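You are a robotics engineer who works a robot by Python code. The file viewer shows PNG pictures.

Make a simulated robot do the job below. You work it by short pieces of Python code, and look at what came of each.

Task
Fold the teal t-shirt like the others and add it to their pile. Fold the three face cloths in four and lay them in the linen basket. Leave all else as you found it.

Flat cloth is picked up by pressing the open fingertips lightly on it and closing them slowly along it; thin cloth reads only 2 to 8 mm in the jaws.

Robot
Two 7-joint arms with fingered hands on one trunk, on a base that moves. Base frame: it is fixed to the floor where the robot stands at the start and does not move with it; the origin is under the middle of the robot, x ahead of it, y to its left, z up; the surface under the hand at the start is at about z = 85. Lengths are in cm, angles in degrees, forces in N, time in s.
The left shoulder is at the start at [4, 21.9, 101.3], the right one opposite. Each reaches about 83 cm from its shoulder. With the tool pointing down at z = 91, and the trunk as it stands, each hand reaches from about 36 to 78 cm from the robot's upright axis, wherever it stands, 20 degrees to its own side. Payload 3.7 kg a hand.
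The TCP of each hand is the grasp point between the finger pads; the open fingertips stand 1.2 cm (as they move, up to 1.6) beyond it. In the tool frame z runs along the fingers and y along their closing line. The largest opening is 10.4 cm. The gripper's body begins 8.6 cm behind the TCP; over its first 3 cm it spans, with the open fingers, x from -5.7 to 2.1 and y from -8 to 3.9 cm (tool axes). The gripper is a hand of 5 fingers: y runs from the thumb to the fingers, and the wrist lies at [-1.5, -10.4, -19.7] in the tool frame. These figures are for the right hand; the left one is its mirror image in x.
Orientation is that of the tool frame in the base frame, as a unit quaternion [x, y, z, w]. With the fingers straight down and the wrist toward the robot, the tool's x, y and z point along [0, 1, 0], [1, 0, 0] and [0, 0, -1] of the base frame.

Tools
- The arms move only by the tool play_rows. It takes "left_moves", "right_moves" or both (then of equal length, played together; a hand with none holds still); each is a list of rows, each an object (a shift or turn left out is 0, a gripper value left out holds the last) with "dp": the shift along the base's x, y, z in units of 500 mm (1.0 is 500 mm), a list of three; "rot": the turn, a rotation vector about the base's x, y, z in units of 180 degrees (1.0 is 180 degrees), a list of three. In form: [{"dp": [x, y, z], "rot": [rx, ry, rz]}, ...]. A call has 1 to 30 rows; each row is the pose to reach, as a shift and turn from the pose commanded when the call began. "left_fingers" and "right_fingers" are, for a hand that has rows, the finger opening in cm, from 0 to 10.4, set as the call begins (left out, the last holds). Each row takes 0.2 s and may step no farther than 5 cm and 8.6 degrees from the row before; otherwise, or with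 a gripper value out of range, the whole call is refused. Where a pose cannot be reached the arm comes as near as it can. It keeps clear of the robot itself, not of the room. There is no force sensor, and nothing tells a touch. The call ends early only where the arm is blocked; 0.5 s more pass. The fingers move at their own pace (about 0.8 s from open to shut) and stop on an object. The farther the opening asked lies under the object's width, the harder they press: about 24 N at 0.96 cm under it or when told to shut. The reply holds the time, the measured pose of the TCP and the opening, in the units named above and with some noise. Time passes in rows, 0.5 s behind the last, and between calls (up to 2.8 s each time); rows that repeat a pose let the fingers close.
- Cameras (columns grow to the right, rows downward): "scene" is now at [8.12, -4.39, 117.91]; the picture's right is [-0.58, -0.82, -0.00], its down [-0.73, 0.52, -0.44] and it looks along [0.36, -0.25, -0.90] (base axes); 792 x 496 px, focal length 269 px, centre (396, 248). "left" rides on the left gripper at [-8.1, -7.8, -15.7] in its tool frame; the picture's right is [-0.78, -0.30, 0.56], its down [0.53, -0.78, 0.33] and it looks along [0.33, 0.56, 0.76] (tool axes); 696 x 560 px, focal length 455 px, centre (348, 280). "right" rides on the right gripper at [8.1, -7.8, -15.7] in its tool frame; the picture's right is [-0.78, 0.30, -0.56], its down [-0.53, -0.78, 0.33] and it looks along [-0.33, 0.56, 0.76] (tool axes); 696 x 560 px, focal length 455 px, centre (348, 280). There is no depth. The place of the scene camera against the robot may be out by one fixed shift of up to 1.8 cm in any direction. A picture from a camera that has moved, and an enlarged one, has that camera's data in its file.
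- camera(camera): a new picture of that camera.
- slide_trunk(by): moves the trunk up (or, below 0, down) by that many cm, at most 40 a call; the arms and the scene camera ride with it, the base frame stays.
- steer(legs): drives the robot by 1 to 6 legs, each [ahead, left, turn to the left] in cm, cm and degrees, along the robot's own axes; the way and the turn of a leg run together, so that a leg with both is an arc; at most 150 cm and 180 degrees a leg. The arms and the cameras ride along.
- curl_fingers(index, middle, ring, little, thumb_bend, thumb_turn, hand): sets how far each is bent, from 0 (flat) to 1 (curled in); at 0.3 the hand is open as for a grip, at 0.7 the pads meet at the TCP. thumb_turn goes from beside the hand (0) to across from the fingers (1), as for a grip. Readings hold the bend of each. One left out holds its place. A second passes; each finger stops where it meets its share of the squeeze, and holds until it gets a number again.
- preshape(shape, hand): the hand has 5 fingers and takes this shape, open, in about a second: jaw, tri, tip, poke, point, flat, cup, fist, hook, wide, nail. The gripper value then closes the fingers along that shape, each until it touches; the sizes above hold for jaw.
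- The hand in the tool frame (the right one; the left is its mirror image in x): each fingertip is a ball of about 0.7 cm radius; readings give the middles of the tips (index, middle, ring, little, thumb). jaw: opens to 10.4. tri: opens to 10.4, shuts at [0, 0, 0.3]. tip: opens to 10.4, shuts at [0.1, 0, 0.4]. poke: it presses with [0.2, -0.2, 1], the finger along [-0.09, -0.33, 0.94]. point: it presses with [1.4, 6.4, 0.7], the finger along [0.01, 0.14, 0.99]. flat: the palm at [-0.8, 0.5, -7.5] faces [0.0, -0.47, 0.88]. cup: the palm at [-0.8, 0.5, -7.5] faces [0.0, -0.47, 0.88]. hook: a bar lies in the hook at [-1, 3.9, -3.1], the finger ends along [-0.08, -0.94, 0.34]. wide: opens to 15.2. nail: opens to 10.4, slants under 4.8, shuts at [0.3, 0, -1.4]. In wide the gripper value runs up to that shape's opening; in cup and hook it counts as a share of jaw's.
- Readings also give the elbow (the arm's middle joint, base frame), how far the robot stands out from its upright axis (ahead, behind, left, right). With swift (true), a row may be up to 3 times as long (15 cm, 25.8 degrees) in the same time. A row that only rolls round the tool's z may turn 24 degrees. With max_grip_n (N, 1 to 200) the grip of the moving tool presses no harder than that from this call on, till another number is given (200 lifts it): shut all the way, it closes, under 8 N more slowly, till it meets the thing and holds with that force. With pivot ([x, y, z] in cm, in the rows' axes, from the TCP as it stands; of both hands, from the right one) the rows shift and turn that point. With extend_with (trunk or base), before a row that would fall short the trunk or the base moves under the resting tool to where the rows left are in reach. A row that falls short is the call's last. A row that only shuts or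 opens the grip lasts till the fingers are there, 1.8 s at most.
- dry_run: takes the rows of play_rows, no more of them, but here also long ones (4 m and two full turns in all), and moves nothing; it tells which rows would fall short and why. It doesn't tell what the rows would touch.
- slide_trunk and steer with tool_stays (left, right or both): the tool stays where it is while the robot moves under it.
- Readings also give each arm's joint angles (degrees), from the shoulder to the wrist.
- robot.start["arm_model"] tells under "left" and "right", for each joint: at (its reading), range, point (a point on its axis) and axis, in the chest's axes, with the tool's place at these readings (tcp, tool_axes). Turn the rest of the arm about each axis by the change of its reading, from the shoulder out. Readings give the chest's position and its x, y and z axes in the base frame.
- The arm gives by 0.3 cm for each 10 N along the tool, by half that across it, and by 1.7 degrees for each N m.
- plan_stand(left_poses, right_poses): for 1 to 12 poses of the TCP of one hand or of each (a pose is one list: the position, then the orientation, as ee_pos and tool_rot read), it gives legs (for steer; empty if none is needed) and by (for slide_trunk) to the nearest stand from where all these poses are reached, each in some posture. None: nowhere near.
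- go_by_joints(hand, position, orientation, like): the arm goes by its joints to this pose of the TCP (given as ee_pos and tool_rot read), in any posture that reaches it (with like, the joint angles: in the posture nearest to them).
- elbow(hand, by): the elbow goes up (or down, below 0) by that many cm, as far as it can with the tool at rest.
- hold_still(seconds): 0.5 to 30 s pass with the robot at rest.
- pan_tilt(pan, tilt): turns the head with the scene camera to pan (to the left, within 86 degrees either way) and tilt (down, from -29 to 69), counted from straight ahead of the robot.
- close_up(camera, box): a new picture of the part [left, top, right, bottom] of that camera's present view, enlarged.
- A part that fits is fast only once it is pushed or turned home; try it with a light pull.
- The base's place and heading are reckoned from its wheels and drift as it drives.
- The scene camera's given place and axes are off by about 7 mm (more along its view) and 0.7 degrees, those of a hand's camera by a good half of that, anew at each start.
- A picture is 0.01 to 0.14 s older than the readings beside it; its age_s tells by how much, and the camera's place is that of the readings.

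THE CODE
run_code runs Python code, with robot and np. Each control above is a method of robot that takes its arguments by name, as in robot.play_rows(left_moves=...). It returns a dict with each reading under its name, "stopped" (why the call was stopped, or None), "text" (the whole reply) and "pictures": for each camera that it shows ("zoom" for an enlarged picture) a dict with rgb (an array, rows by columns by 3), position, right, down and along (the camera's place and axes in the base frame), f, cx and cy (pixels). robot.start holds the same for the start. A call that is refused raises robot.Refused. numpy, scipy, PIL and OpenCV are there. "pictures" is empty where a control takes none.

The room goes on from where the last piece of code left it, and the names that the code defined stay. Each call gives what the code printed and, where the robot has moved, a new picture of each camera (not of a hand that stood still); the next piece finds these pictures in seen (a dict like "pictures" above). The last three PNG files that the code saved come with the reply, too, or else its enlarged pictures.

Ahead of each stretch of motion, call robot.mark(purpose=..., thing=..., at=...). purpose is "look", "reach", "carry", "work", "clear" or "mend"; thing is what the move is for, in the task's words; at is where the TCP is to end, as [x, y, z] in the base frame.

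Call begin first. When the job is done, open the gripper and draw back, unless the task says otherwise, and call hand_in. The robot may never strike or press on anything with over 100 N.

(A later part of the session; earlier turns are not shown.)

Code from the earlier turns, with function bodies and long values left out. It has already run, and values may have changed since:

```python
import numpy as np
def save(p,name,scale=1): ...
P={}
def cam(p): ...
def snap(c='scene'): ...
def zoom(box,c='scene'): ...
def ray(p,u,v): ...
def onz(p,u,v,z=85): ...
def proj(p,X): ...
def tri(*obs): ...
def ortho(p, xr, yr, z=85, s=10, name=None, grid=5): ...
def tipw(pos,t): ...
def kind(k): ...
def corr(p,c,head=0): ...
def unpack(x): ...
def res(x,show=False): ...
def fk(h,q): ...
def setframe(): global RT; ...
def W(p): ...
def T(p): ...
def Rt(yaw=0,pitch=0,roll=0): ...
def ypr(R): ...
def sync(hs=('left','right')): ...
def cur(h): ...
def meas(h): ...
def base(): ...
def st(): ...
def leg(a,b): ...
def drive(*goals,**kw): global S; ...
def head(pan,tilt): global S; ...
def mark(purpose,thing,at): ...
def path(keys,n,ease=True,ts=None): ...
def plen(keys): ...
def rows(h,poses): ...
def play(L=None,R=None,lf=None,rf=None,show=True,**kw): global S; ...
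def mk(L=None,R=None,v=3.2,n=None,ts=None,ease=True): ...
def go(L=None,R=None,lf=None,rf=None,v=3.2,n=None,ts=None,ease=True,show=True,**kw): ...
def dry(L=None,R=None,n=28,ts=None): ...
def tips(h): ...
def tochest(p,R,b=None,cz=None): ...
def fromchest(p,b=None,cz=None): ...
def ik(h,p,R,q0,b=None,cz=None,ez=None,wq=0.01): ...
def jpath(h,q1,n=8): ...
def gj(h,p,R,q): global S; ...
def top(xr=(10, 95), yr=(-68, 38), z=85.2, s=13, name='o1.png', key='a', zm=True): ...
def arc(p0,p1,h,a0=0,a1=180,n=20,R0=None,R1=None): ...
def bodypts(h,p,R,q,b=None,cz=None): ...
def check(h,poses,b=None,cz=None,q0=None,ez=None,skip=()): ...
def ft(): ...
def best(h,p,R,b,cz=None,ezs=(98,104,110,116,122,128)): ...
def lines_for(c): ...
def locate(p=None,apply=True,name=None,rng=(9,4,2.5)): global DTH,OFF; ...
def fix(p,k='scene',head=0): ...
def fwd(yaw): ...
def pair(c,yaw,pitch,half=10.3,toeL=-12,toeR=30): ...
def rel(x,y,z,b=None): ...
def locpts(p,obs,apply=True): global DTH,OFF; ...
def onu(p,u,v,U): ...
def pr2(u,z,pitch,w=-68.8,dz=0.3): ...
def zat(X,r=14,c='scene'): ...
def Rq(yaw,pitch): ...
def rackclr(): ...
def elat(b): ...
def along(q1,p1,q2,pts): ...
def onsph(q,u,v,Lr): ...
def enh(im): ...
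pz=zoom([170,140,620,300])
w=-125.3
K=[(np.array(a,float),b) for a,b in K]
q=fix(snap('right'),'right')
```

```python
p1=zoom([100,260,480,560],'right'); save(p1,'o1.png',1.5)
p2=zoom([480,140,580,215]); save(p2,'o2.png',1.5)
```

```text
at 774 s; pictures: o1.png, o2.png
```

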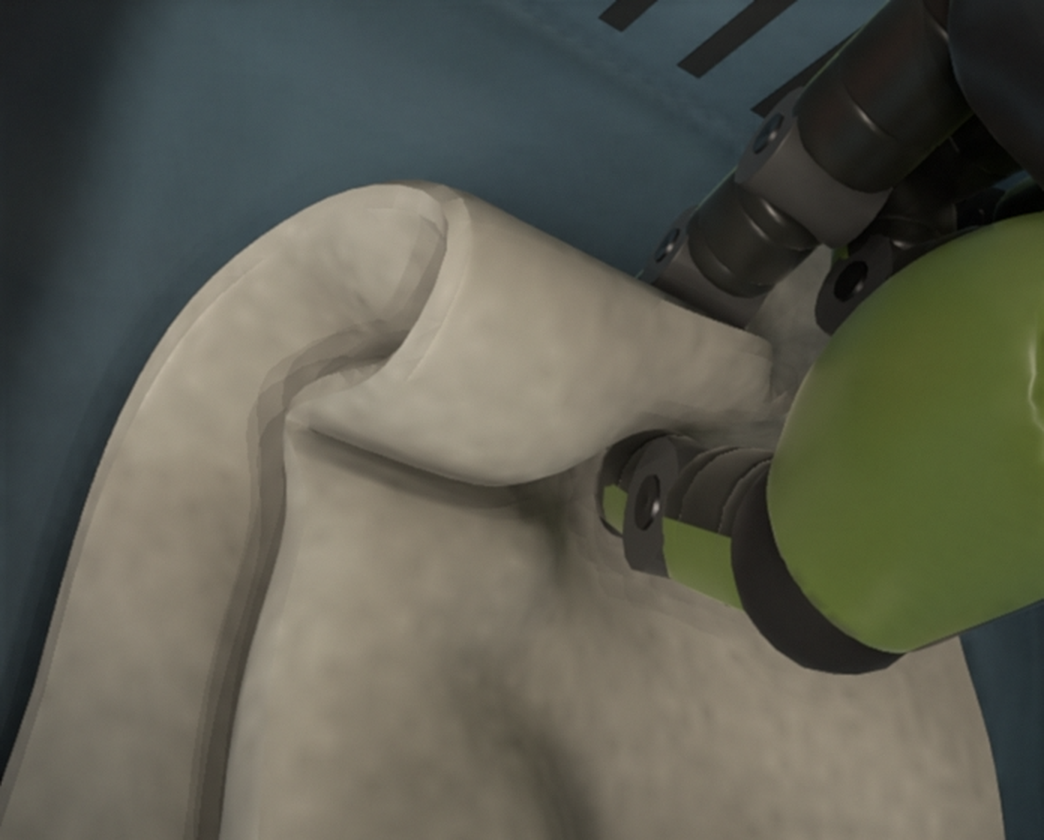

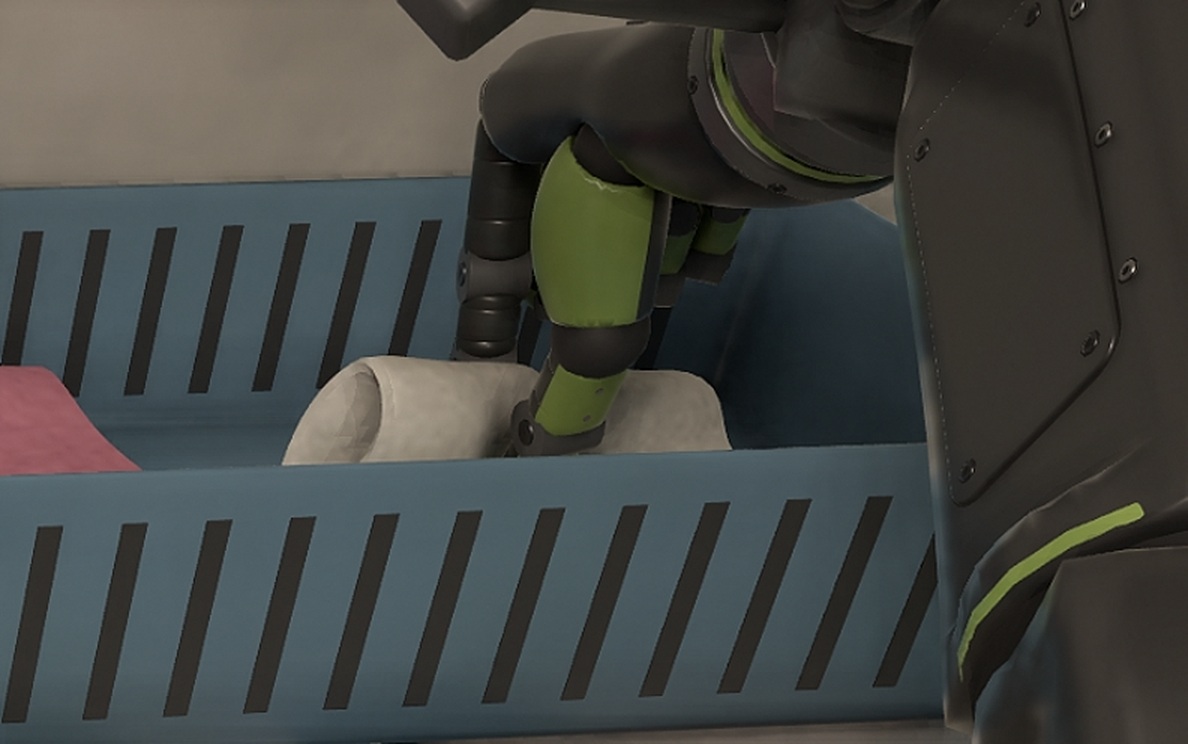

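```python
K=[((85.0,w,113.4),Rt(-5,15)),((86.0,w,113.9),Rt(-5,18))]
K=[(np.array(a,float),b) for a,b in K]
check('right',K+[(np.array((86.8,w,116.5)),Rt(-5,21))])
mark('clear','white face cloth',K[-1][0])
go(R=K,n=5,rf=3.2,ease=False)
ft()
q=fix(snap('right'),'right'); ortho(q,(66,95),(-142,-100),z=112,s=22,name='o1.png')
p2=zoom([480,140,580,215]); save(p2,'o2.png',1.5)
```

```text
right [  85.  -125.3  113.4] [-5. 15.  0.] q [83, 43, -7, 25, 25, -59, -15] err 0.0 lim 23 el [43, -116, 122] (np.float64(2.9), 'fing', 'bback')
right [  86.  -125.3  113.9] [-5. 18.  0.] q [84, 42, -7, 24, 25, -55, -16] err 0.0 lim 22 el [43, -116, 122] (np.float64(2.4), 'fing', 'wall')
right [  86.8 -125.3  116.5] [-5. 21. -0.] q [88, 42, -7, 21, 25, -53, -17] err 0.0 lim 19 el [43, -116, 124] (np.float64(1.9), 'fing', 'wall')
t 775.2 stopped None base [  2.9 -84.2  19. ] chest z 122.16
  left [ 36.92 -43.44 104.13] cmd [ 36.97 -43.23 104.08] [ 0.4 20.1 -0. ] gap 3.03 elbow [ -7. -31. 123.] q [114.0, 86.1, -122.2, 132.4, 44.2, -36.2, 51.1]
  right [  86.08 -125.38  113.75] cmd [  86.  -125.3  113.9] [-4.9 17.8  0.3] gap 3.3 elbow [  43. -116.  122.] q [83.6, 42.8, -6.2, 24.6, 25.8, -56.4, -16.5]
   left 3.03 [[-0.07, 2.24, 0.41], [0.85, -0.4, -4.7], [-0.04, -2.35, 0.27]] [[39.17, -43.49, 104.51], [34.92, -42.6, 108.41], [34.81, -43.49, 103.07]]
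   right 3.3 [[0.01, 2.29, 0.38], [-0.9, -0.4, -4.66], [0.13, -2.55, 0.29]] [[88.37, -125.57, 114.09], [84.21, -126.15, 118.06], [83.76, -125.05, 112.7]]
at 775 s; pictures: scene, right, o1.png, o2.png
```

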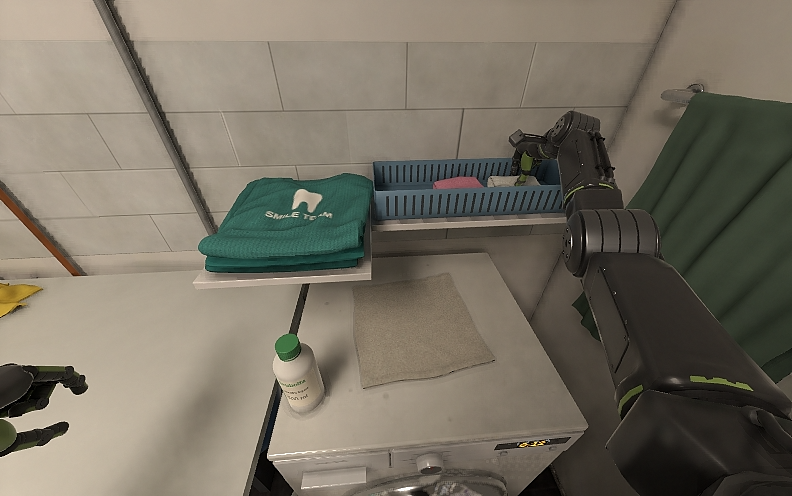

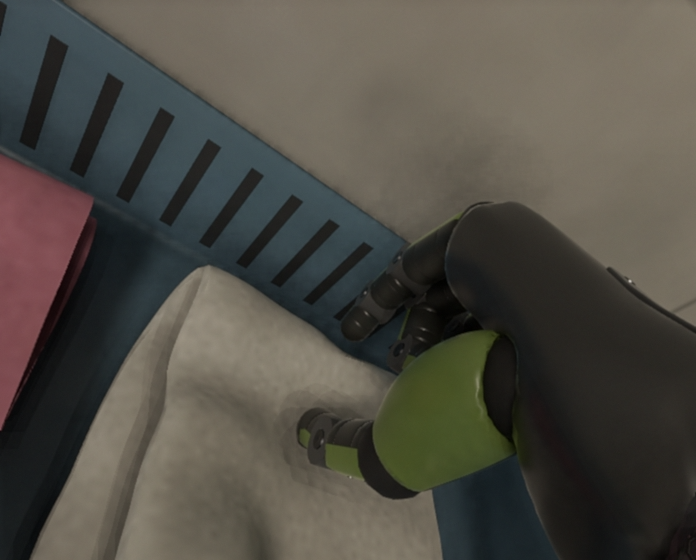

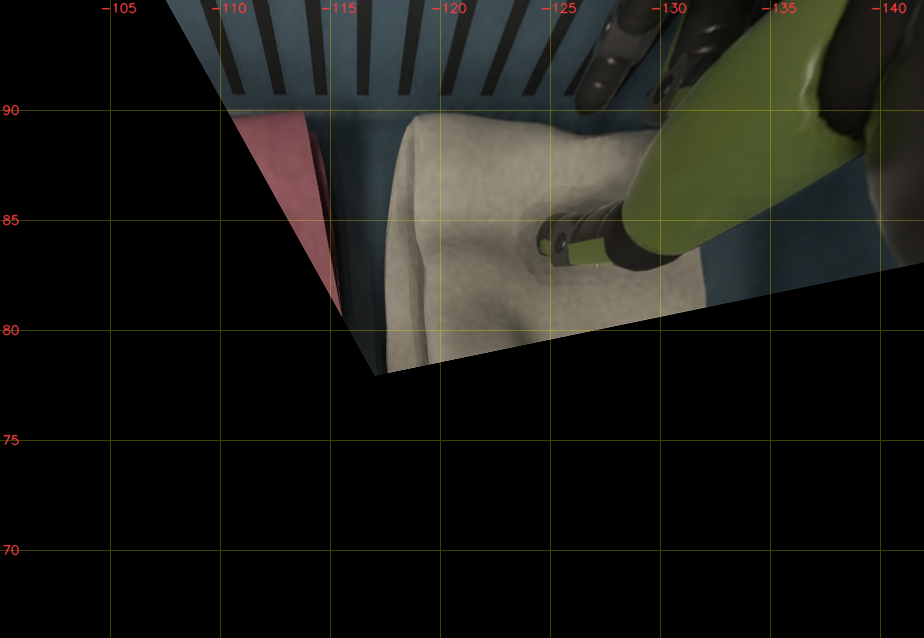

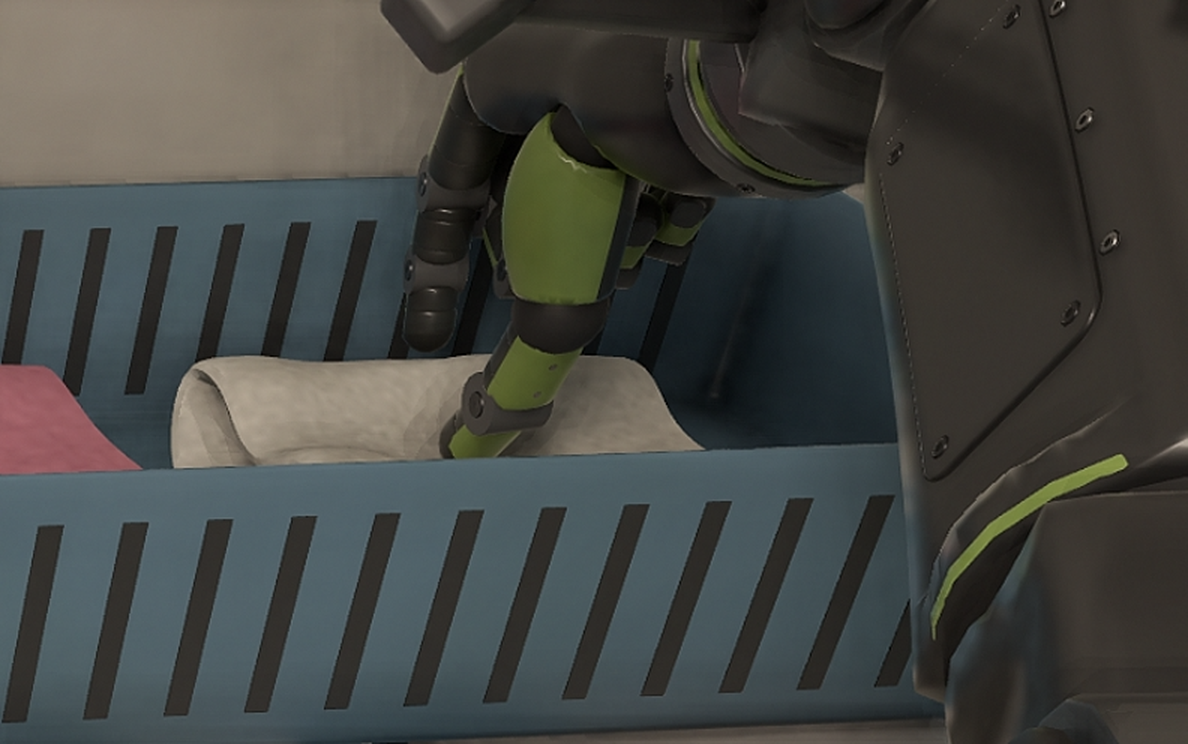

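```python
K=[((85.6,w,116.8),Rt(-5,18)),((82,w+.3,121.5),Rt(-4,13)),((76.5,-123.5,124.8),Rt(-2,7))]
K=[(np.array(a,float),b) for a,b in K]
check('right',K)
mark('clear','white face cloth',K[-1][0])
go(R=K,n=8)
q=fix(snap('right'),'right'); ortho(q,(66,95),(-142,-96),z=111.5,s=22,name='o1.png')
p2=zoom([420,140,580,225]); save(p2,'o2.png',1.5)
```

```text
right [  85.6 -125.3  116.8] [-5. 18.  0.] q [88, 42, -8, 23, 24, -58, -16] err 0.0 lim 21 el [43, -116, 124] (np.float64(2.8), 'fing', 'wall')
right [  82.  -125.   121.5] [-4. 13.  0.] q [92, 43, -10, 30, 22, -72, -14] err 0.0 lim 28 el [43, -116, 125] (np.float64(5.9), 'fing', 'wall')
right [  76.5 -123.5  124.8] [-2.  7.  0.] q [90, 46, -9, 45, 24, -91, -11] err 0.0 lim 24 el [42, -117, 124] (np.float64(8.0), 'upper', 'rack')
t 777.3 stopped None base [  2.9 -84.2  19. ] chest z 122.16
  left [ 36.92 -43.46 104.14] cmd [ 36.97 -43.23 104.08] [ 0.4 20.1 -0. ] gap 3.03 elbow [ -7. -31. 123.] q [113.9, 86.1, -122.3, 132.4, 44.2, -36.2, 51.1]
  right [  76.36 -123.62  124.79] cmd [  76.5 -123.5  124.8] [-2.3  6.9  0.1] gap 3.13 elbow [  43. -118.  124.] q [88.8, 46.1, -8.4, 46.6, 23.8, -92.0, -10.8]
at 777 s; pictures: scene, right, o1.png, o2.png
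```

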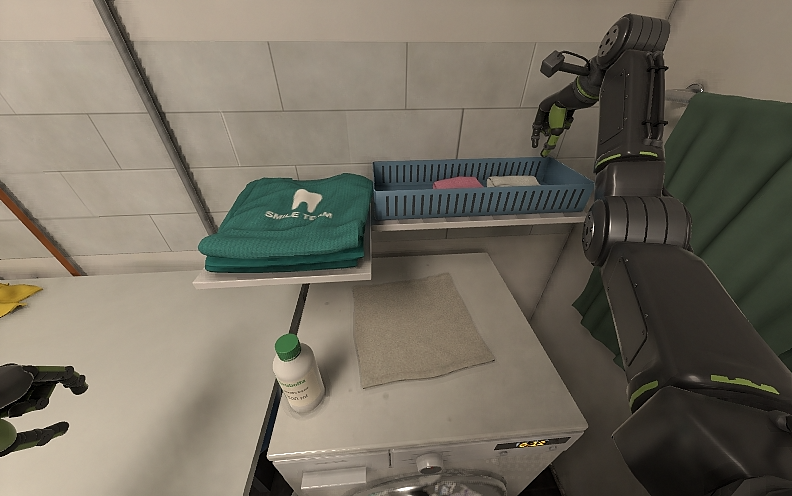

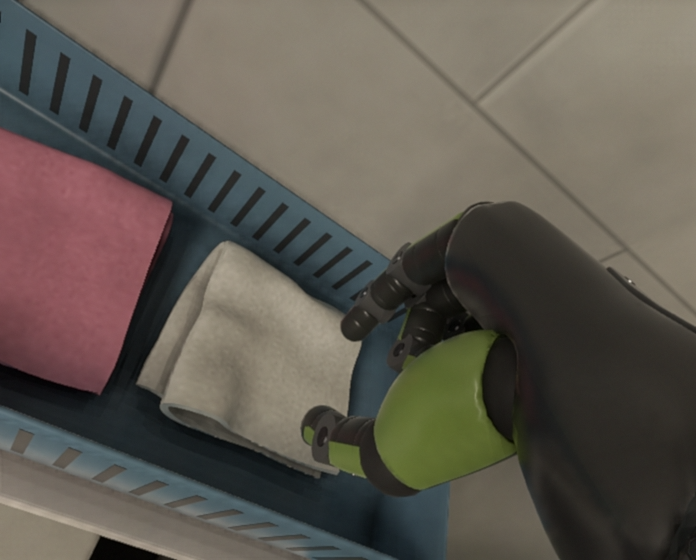

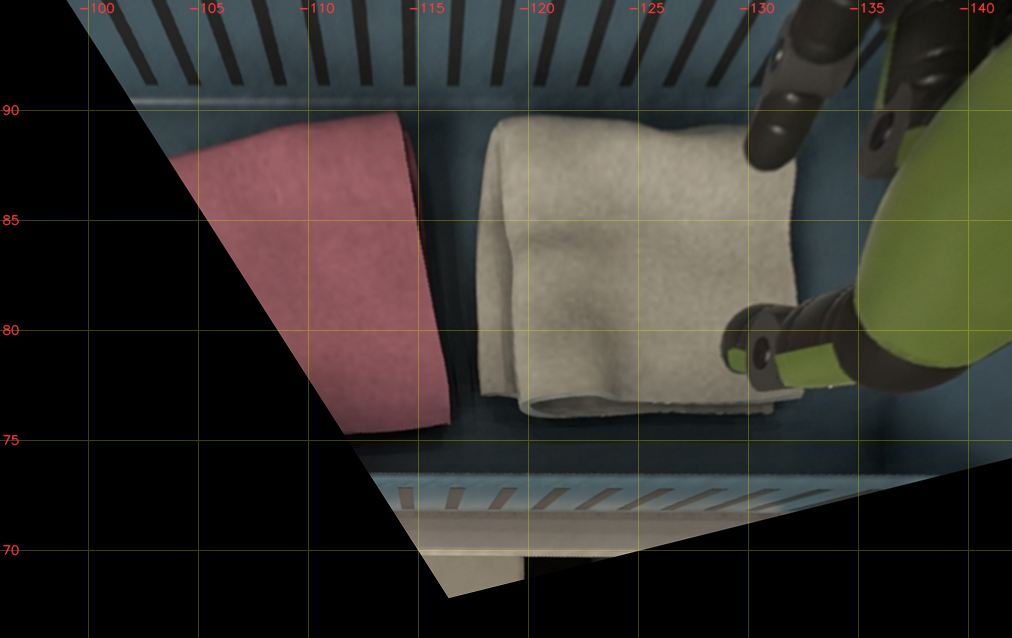

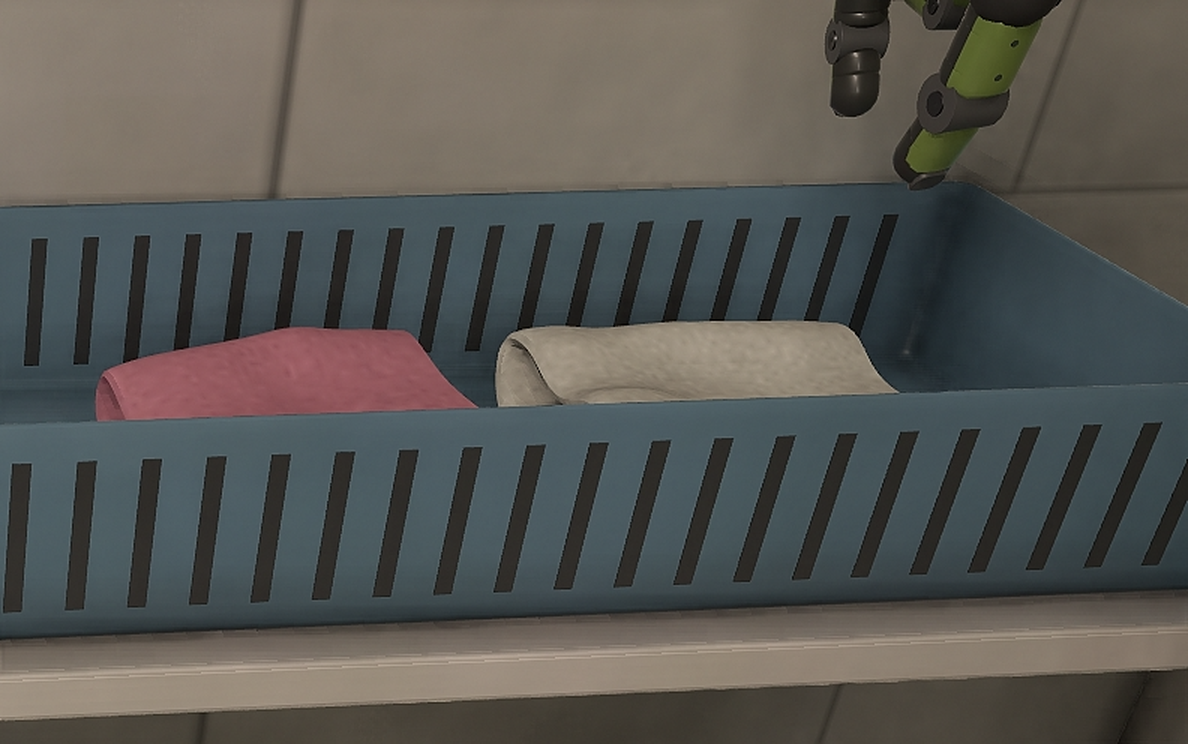

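```python
save(robot.start['pictures']['scene'],'o1.png',2)
print(robot.start['stands out'] if 'stands out' in robot.start else robot.start.keys())
print(list(P.keys()))
```

```text
[59.3, 41.9, 37.4, 56.6]
['s0', 's1', 's2', 'z2', 's3', 'l0', 'r0', 's4', 'z4', 'z4b', 'z4c', 's5', 'l5', 'r5', 'z5a', 'z5b', 'z5c', 's6', 's7', 'a', 'c', 'd', 'e', 'w', 'p', 'w1', 'w2', 'w3', 'bk', 'white_in', 'p1', 'm1', 'm2', 's']
at 777 s; pictures: o1.png
```

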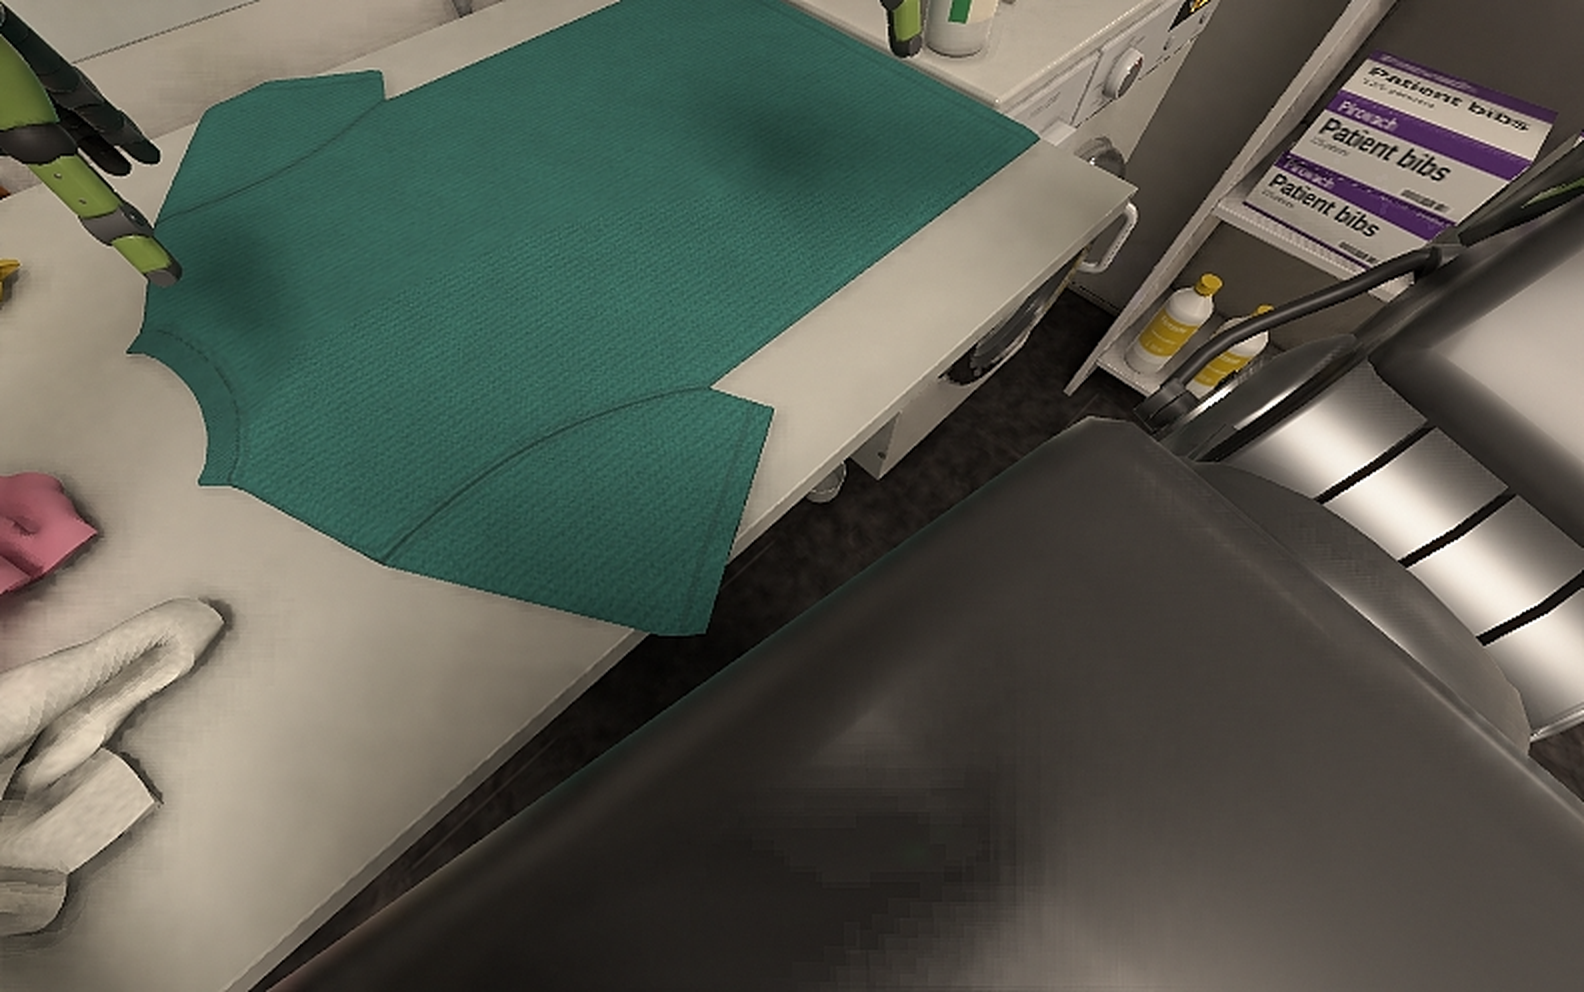

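```python
K=[((71.5,-112,124),Rt(3,14)),((63,-96.5,119.3),Rt(9,26))]
K=[(np.array(a,float),b) for a,b in K]
check('right',K)
mark('clear','white face cloth',K[-1][0])
go(R=K,n=10); rackclr()
mark('reach','yellow face cloth',(62,30,95))
drive((-12,-70,10),(-6,2,0))
head(0,54)
locate(name='o2.png'); sync(); st()
top((40,92),(-10,40),s=18)
```

```text
right [  71.5 -112.   124. ] [ 3. 14. -0.] q [68, 42, 0, 85, 28, -103, 4] err 0.0 lim 12 el [42, -116, 115] (np.float64(8.4), 'upper', 'rack')
right [ 63.  -96.5 119.3] [ 9. 26.  0.] q [49, 30, -3, 122, 20, -105, 21] err 0.0 lim 10 el [40, -111, 106] (np.float64(9.7), 'upper', 'rack')
t 780.5 stopped None base [  2.9 -84.2  19. ] chest z 122.29
  left [ 36.91 -43.52 104.16] cmd [ 36.97 -43.23 104.08] [ 0.4 20.1 -0. ] gap 3.03 elbow [ -7. -31. 123.] q [113.9, 86.1, -122.3, 132.3, 44.2, -36.2, 51.1]
  right [ 63.07 -96.58 119.43] cmd [ 63.  -96.5 119.3] [ 8.8 25.8  0.1] gap 3.13 elbow [  40. -112.  106.] q [48.8, 32.0, -3.5, 122.3, 22.2, -105.2, 22.2]
upper arm axis to rack corner 14.2 elbow [  40.  -111.9  105.8]
[[-10.92, 17.51, -9.02], [12.27, 71.29, -10.0]]
t 786.2 stopped None base [-5.8  2.5  0.1] chest z 122.36
  left [ 39.07  29.69 104.06] cmd [ 39.07  29.69 104.06] [-18.2  20.    0. ] gap 3.03 elbow [  2.  56. 123.] q [114.0, 86.1, -122.2, 132.4, 44.2, -36.2, 51.2]
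  right [ 46.93 -28.9  119.49] cmd [ 46.93 -28.9  119.49] [-9.7 25.9  0.3] gap 3.13 elbow [ 20. -36. 106.] q [48.7, 32.0, -3.4, 122.4, 22.1, -105.0, 22.2]
shift [ 0.38 -1.38 -0.8 ] inliers [(0, 70, -0.49), (1, 44, -0.51), (2, 67, 0.27), (3, 68, 0.07), (4, 4, -0.41), (5, 24, -0.24)]
base now [-6.7  3.1  0.9]
t 787.5 stopped None base [-6.7  3.1  0.9] chest z 122.28
  left [ 37.81  31.08 103.97] cmd [ 37.81  31.08 103.97] [-17.3  20.1  -0. ] gap 3.03 elbow [  0.  56. 123.] q [113.9, 86.1, -122.3, 132.3, 44.2, -36.2, 51.1]
  right [ 46.51 -27.59 119.42] cmd [ 46.51 -27.59 119.42] [-8.9 26.   0.2] gap 3.13 elbow [ 20. -35. 106.] q [48.6, 32.0, -3.3, 122.4, 22.2, -105.0, 22.1]
at 787 s; pictures: scene, right, left, o2.png, o1.png
```

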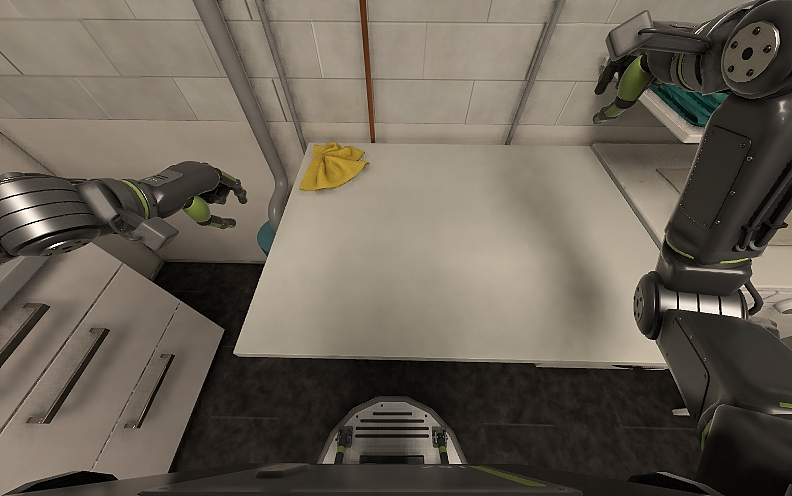

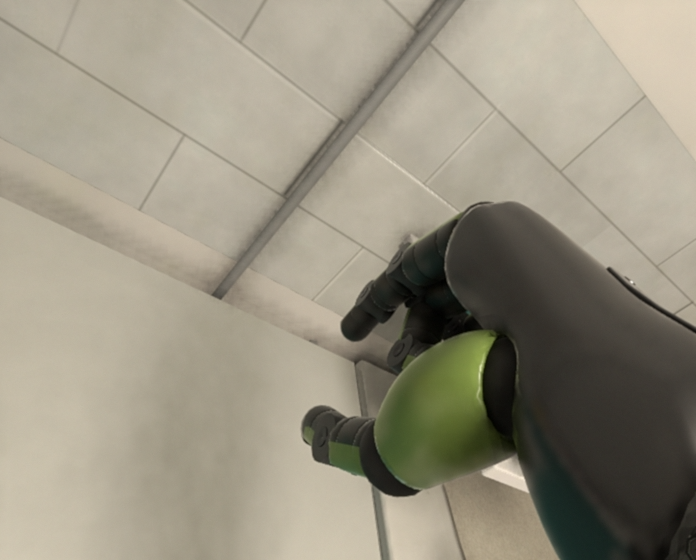

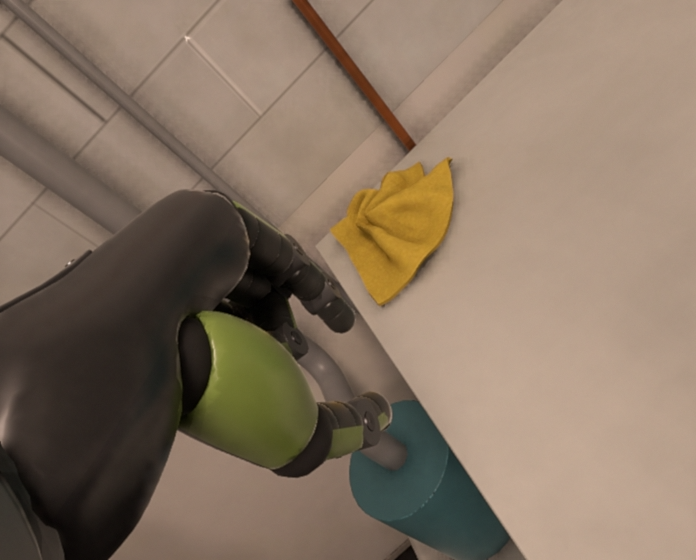

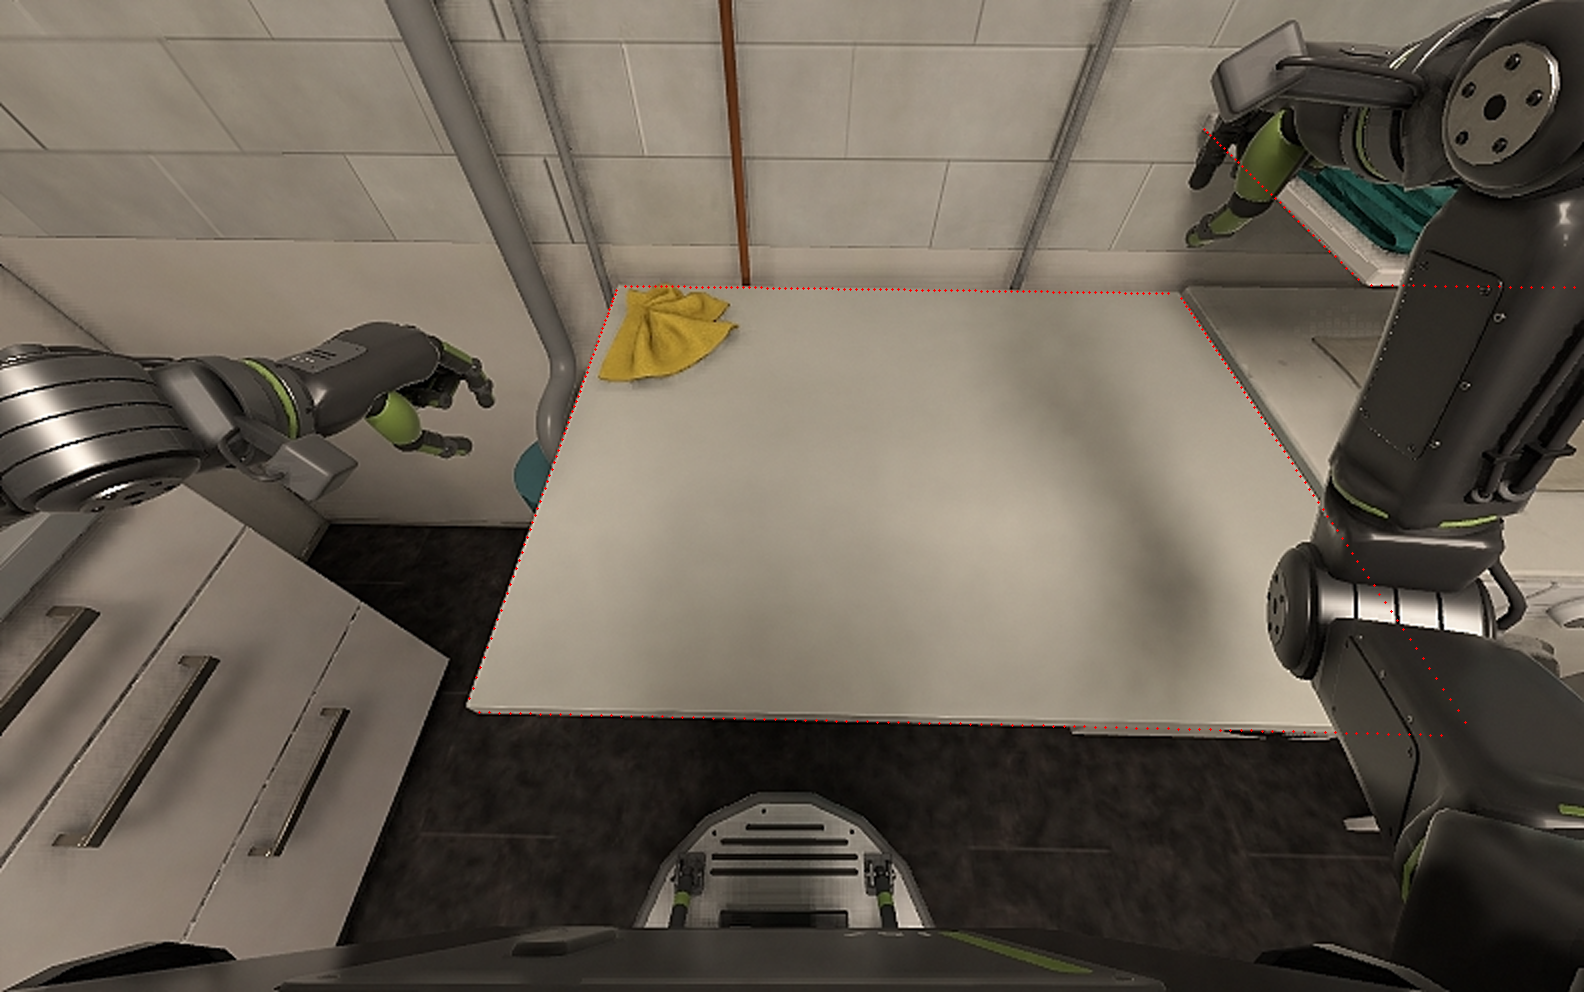

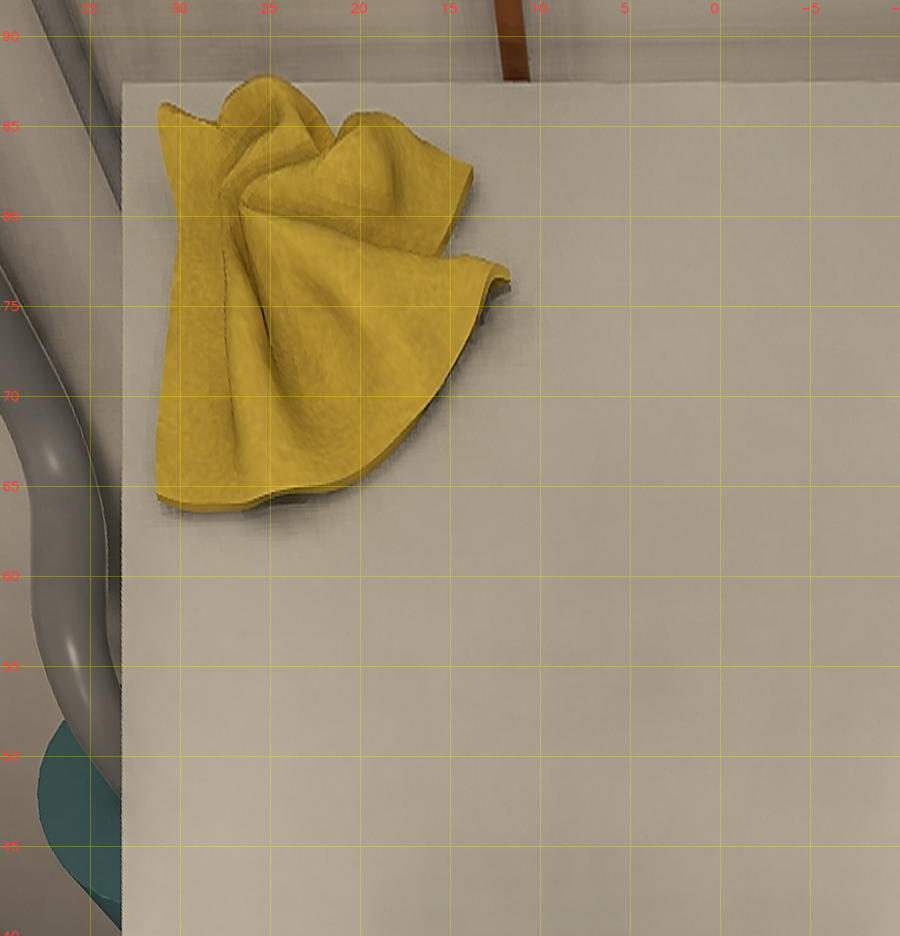

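```python
for yaw in (0,-5):
    check('left',[(np.array(p),Rt(yaw,pi)) for p,pi in [((55,30,96),12),((63.5,29.9,90),6),((65.1,29.9,86.2),4),((65.1,29.9,86.2),9)]])
p,q=zat((74,22,86),r=16); save(p,'o1.png',1.8)
pl,ql=zat((74,22,86),r=17,c='left'); save(pl,'o2.png',1.6)
```

```text
left [55 30 96] [ 0. 12.  0.] q [95, 49, -115, 92, 42, -40, 73] err 0.0 lim 32 el [19, 48, 124] (np.float64(17.0), 'thumbbase', 'table')
left [63.5 29.9 90. ] [0. 6. 0.] q [84, 30, -109, 54, 69, -32, 42] err 0.0 lim 38 el [25, 40, 119] (np.float64(11.7), 'thumbbase', 'table')
left [65.1 29.9 86.2] [0. 4. 0.] q [77, 22, -103, 36, 80, -31, 25] err 0.0 lim 34 el [26, 36, 115] (np.float64(8.1), 'thumbbase', 'table')
left [65.1 29.9 86.2] [0. 9. 0.] q [77, 26, -104, 44, 66, -26, 40] err 0.0 lim 42 el [25, 38, 115] (np.float64(7.5), 'thumbbase', 'table')
left [55 30 96] [-5. 12. -0.] q [96, 50, -116, 91, 46, -35, 66] err 0.0 lim 31 el [18, 48, 124] (np.float64(17.0), 'thumbbase', 'table')
left [63.5 29.9 90. ] [-5.  6.  0.] q [83, 31, -106, 53, 76, -30, 30] err 0.0 lim 41 el [25, 40, 118] (np.float64(11.7), 'thumbbase', 'table')
left [65.1 29.9 86.2] [-5.  4. -0.] q [76, 22, -99, 34, 87, -30, 11] err 0.0 lim 32 el [26, 36, 115] (np.float64(8.1), 'thumbbase', 'table')
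left [65.1 29.9 86.2] [-5.  9.  0.] q [76, 26, -102, 42, 76, -24, 25] err 0.0 lim 40 el [25, 38, 115] (np.float64(7.5), 'thumbbase', 'table')
at 787 s; pictures: o1.png, o2.png
```

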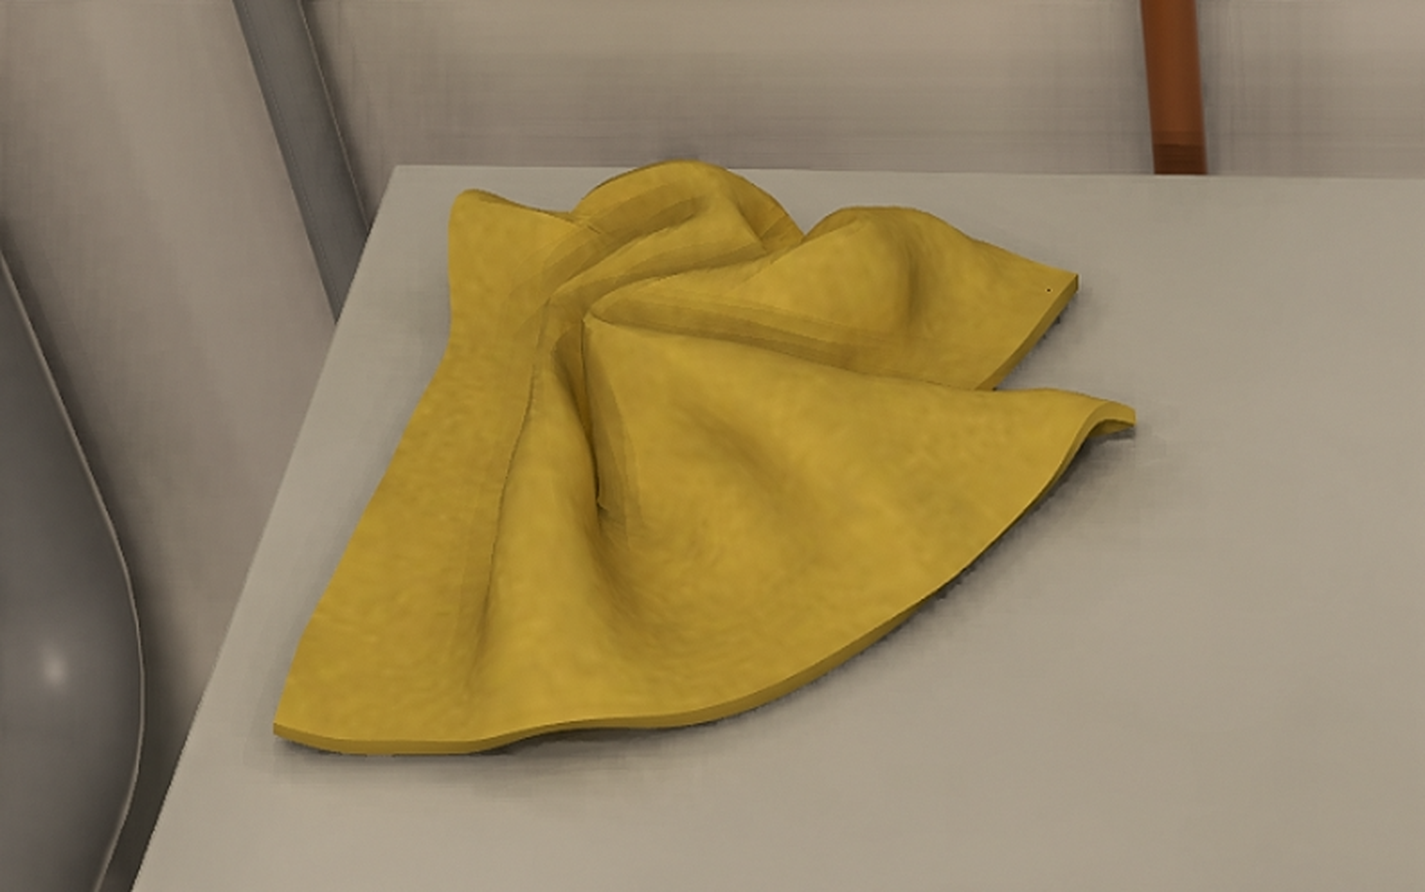

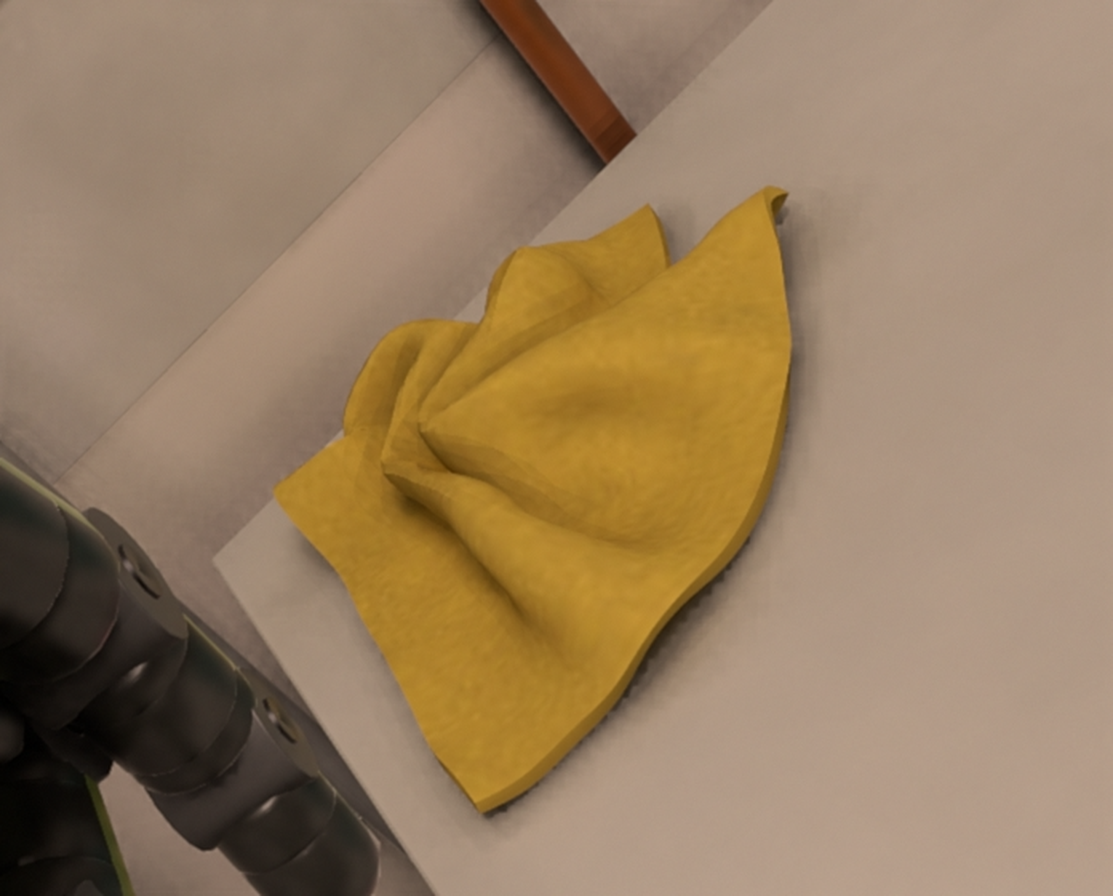

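```python
mark('reach','yellow face cloth',(65.1,29.9,86.2))
go(L=[((52,30.3,98),Rt(-8,13)),((63.8,29.9,89.5),Rt(0,5))],lf=3.4,n=10)
ft()
ql=fix(snap('left'),'left'); ortho(ql,(56,80),(10,36),z=85.3,s=30,name='o1.png',grid=2)
q=top((56,80),(10,36),z=85.3,s=30,name='o2.png')
```

```text
t 790.0 stopped None base [-6.7  3.1  0.9] chest z 122.24
  left [63.93 29.84 89.56] cmd [63.8 29.9 89.5] [-0.2  5.   0. ] gap 3.35 elbow [ 25.  39. 120.] q [87.1, 27.8, -117.8, 51.6, 79.2, -28.2, 39.6]
  right [ 46.48 -27.68 119.49] cmd [ 46.51 -27.59 119.42] [-8.9 26.   0.2] gap 3.13 elbow [ 20. -35. 106.] q [48.7, 32.1, -3.2, 122.8, 22.3, -105.4, 22.2]
   left 3.35 [[0.05, 2.41, 0.37], [0.85, -0.4, -4.7], [0.02, -2.5, 0.28]] [[66.36, 29.88, 89.4], [63.12, 30.7, 94.21], [61.47, 29.87, 89.06]]
   right 3.13 [[0.01, 2.29, 0.38], [-0.9, -0.4, -4.66], [-0.02, -2.38, 0.33]] [[48.68, -28.01, 120.15], [43.97, -28.21, 123.5], [44.51, -27.39, 118.15]]
at 790 s; pictures: scene, left, o1.png, o2.png
```

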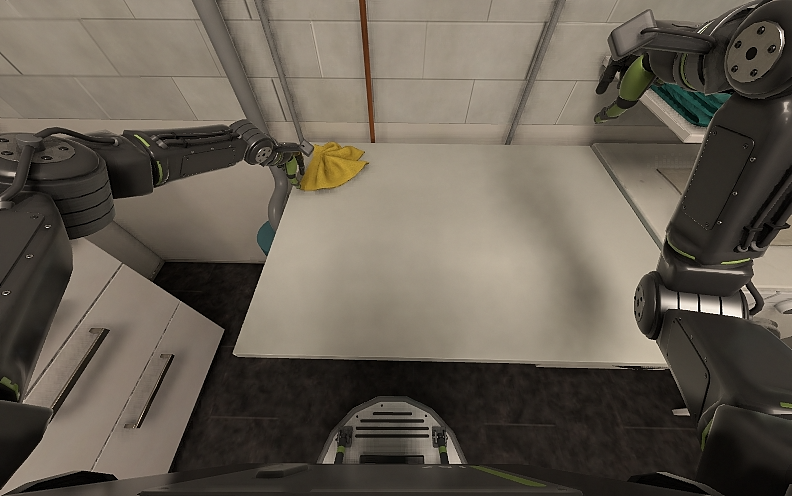

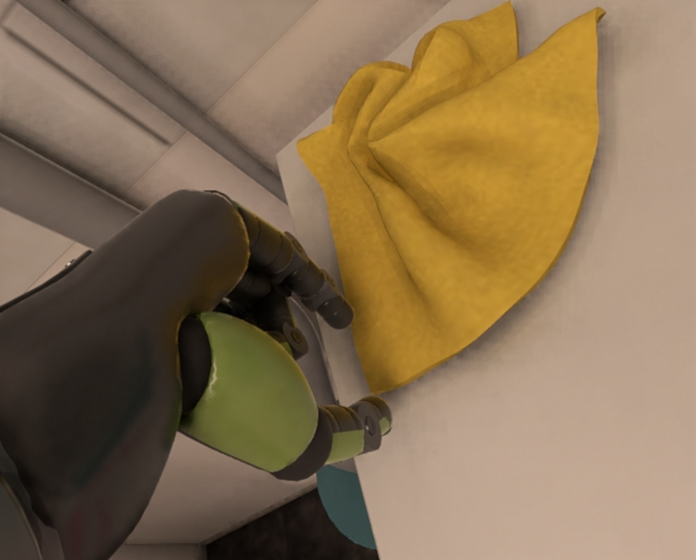

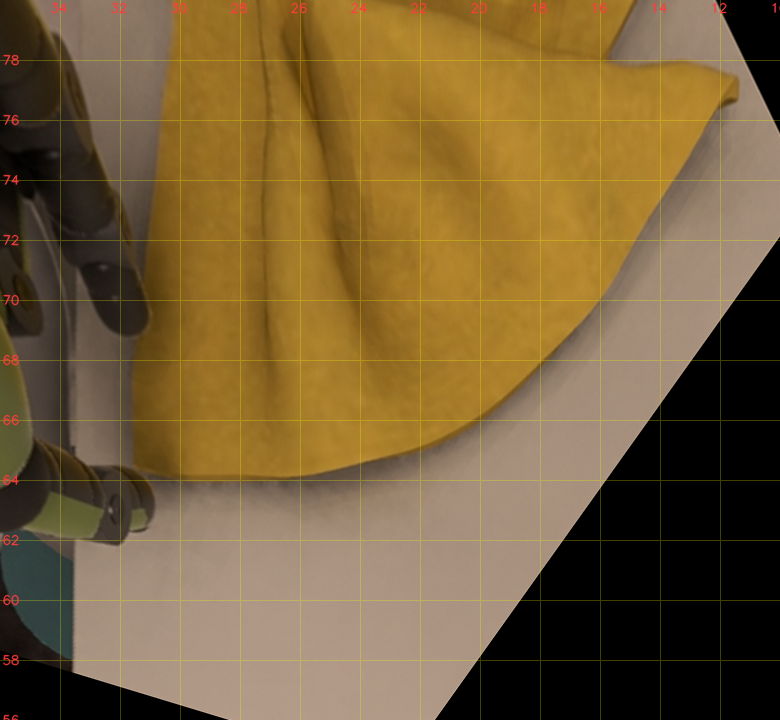

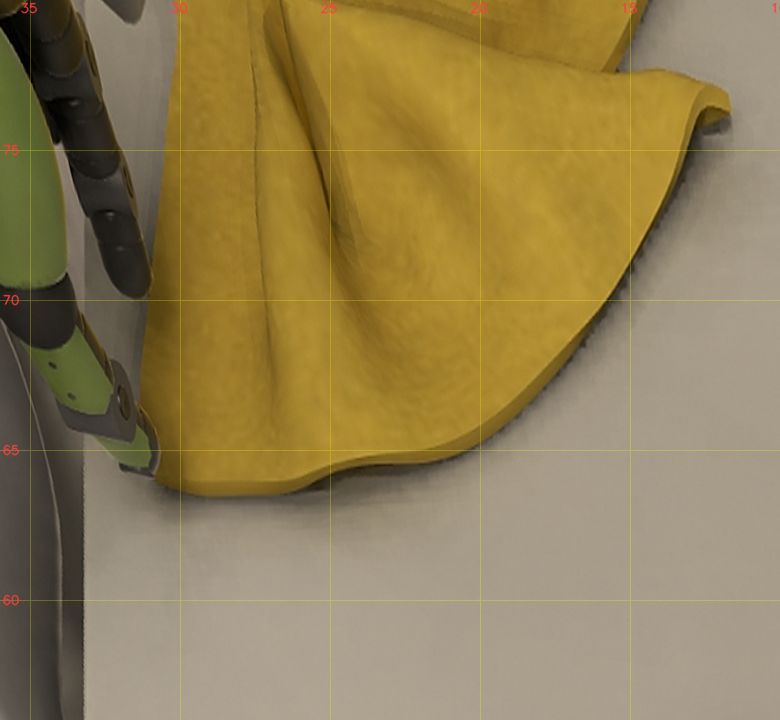

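```python
go(L=[((64.95,30.05,86.15),Rt(0,4))],n=3,show=False); ft()
go(L=[((64.95,30.05,86.15),Rt(0,9))],n=6,ease=False,lf=0,max_grip_n=7.9,show=False)
go(L=[((64.95,30.05,86.5),Rt(0,9))],n=2,lf=0,max_grip_n=9.5); ft()
pl=zoom([240,250,480,450],'left'); save(pl,'o1.png',1.4)
p,q=zat((65,29,86.5),r=7); save(p,'o2.png',1.4)
```

```text
left 3.4 [[0.05, 2.41, 0.37], [0.85, -0.4, -4.7], [0.08, -2.56, 0.29]] [[67.56, 30.03, 86.26], [64.39, 30.83, 91.12], [62.59, 30.04, 85.99]]
   right 3.13 [[0.01, 2.29, 0.38], [-0.9, -0.4, -4.66], [-0.02, -2.38, 0.33]] [[48.61, -28.02, 120.05], [43.9, -28.21, 123.4], [44.44, -27.39, 118.05]]
t 793.7 stopped None base [-6.7  3.1  0.9] chest z 122.19
  left [65.13 29.95 86.64] cmd [64.95 30.05 86.5 ] [ 0.   9.1 -0.1] gap 0.0 elbow [ 26.  37. 118.] q [83.5, 25.1, -121.1, 46.8, 73.5, -20.6, 47.0]
  right [ 46.37 -27.66 119.5 ] cmd [ 46.51 -27.59 119.42] [-8.9 26.   0.2] gap 3.13 elbow [ 20. -35. 106.] q [48.8, 32.1, -3.2, 122.7, 22.3, -105.4, 22.2]
   left 0.0 [[-0.11, 0.4, 0.38], [0.8, -0.43, -5.45], [-0.05, -1.21, 0.4]] [[65.58, 29.84, 86.33], [63.84, 30.76, 91.95], [63.99, 29.9, 86.05]]
   right 3.13 [[0.01, 2.29, 0.38], [-0.9, -0.4, -4.66], [-0.02, -2.38, 0.33]] [[48.57, -27.99, 120.16], [43.85, -28.19, 123.51], [44.39, -27.36, 118.16]]
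at 794 s; pictures: scene, left, o1.png, o2.png
```

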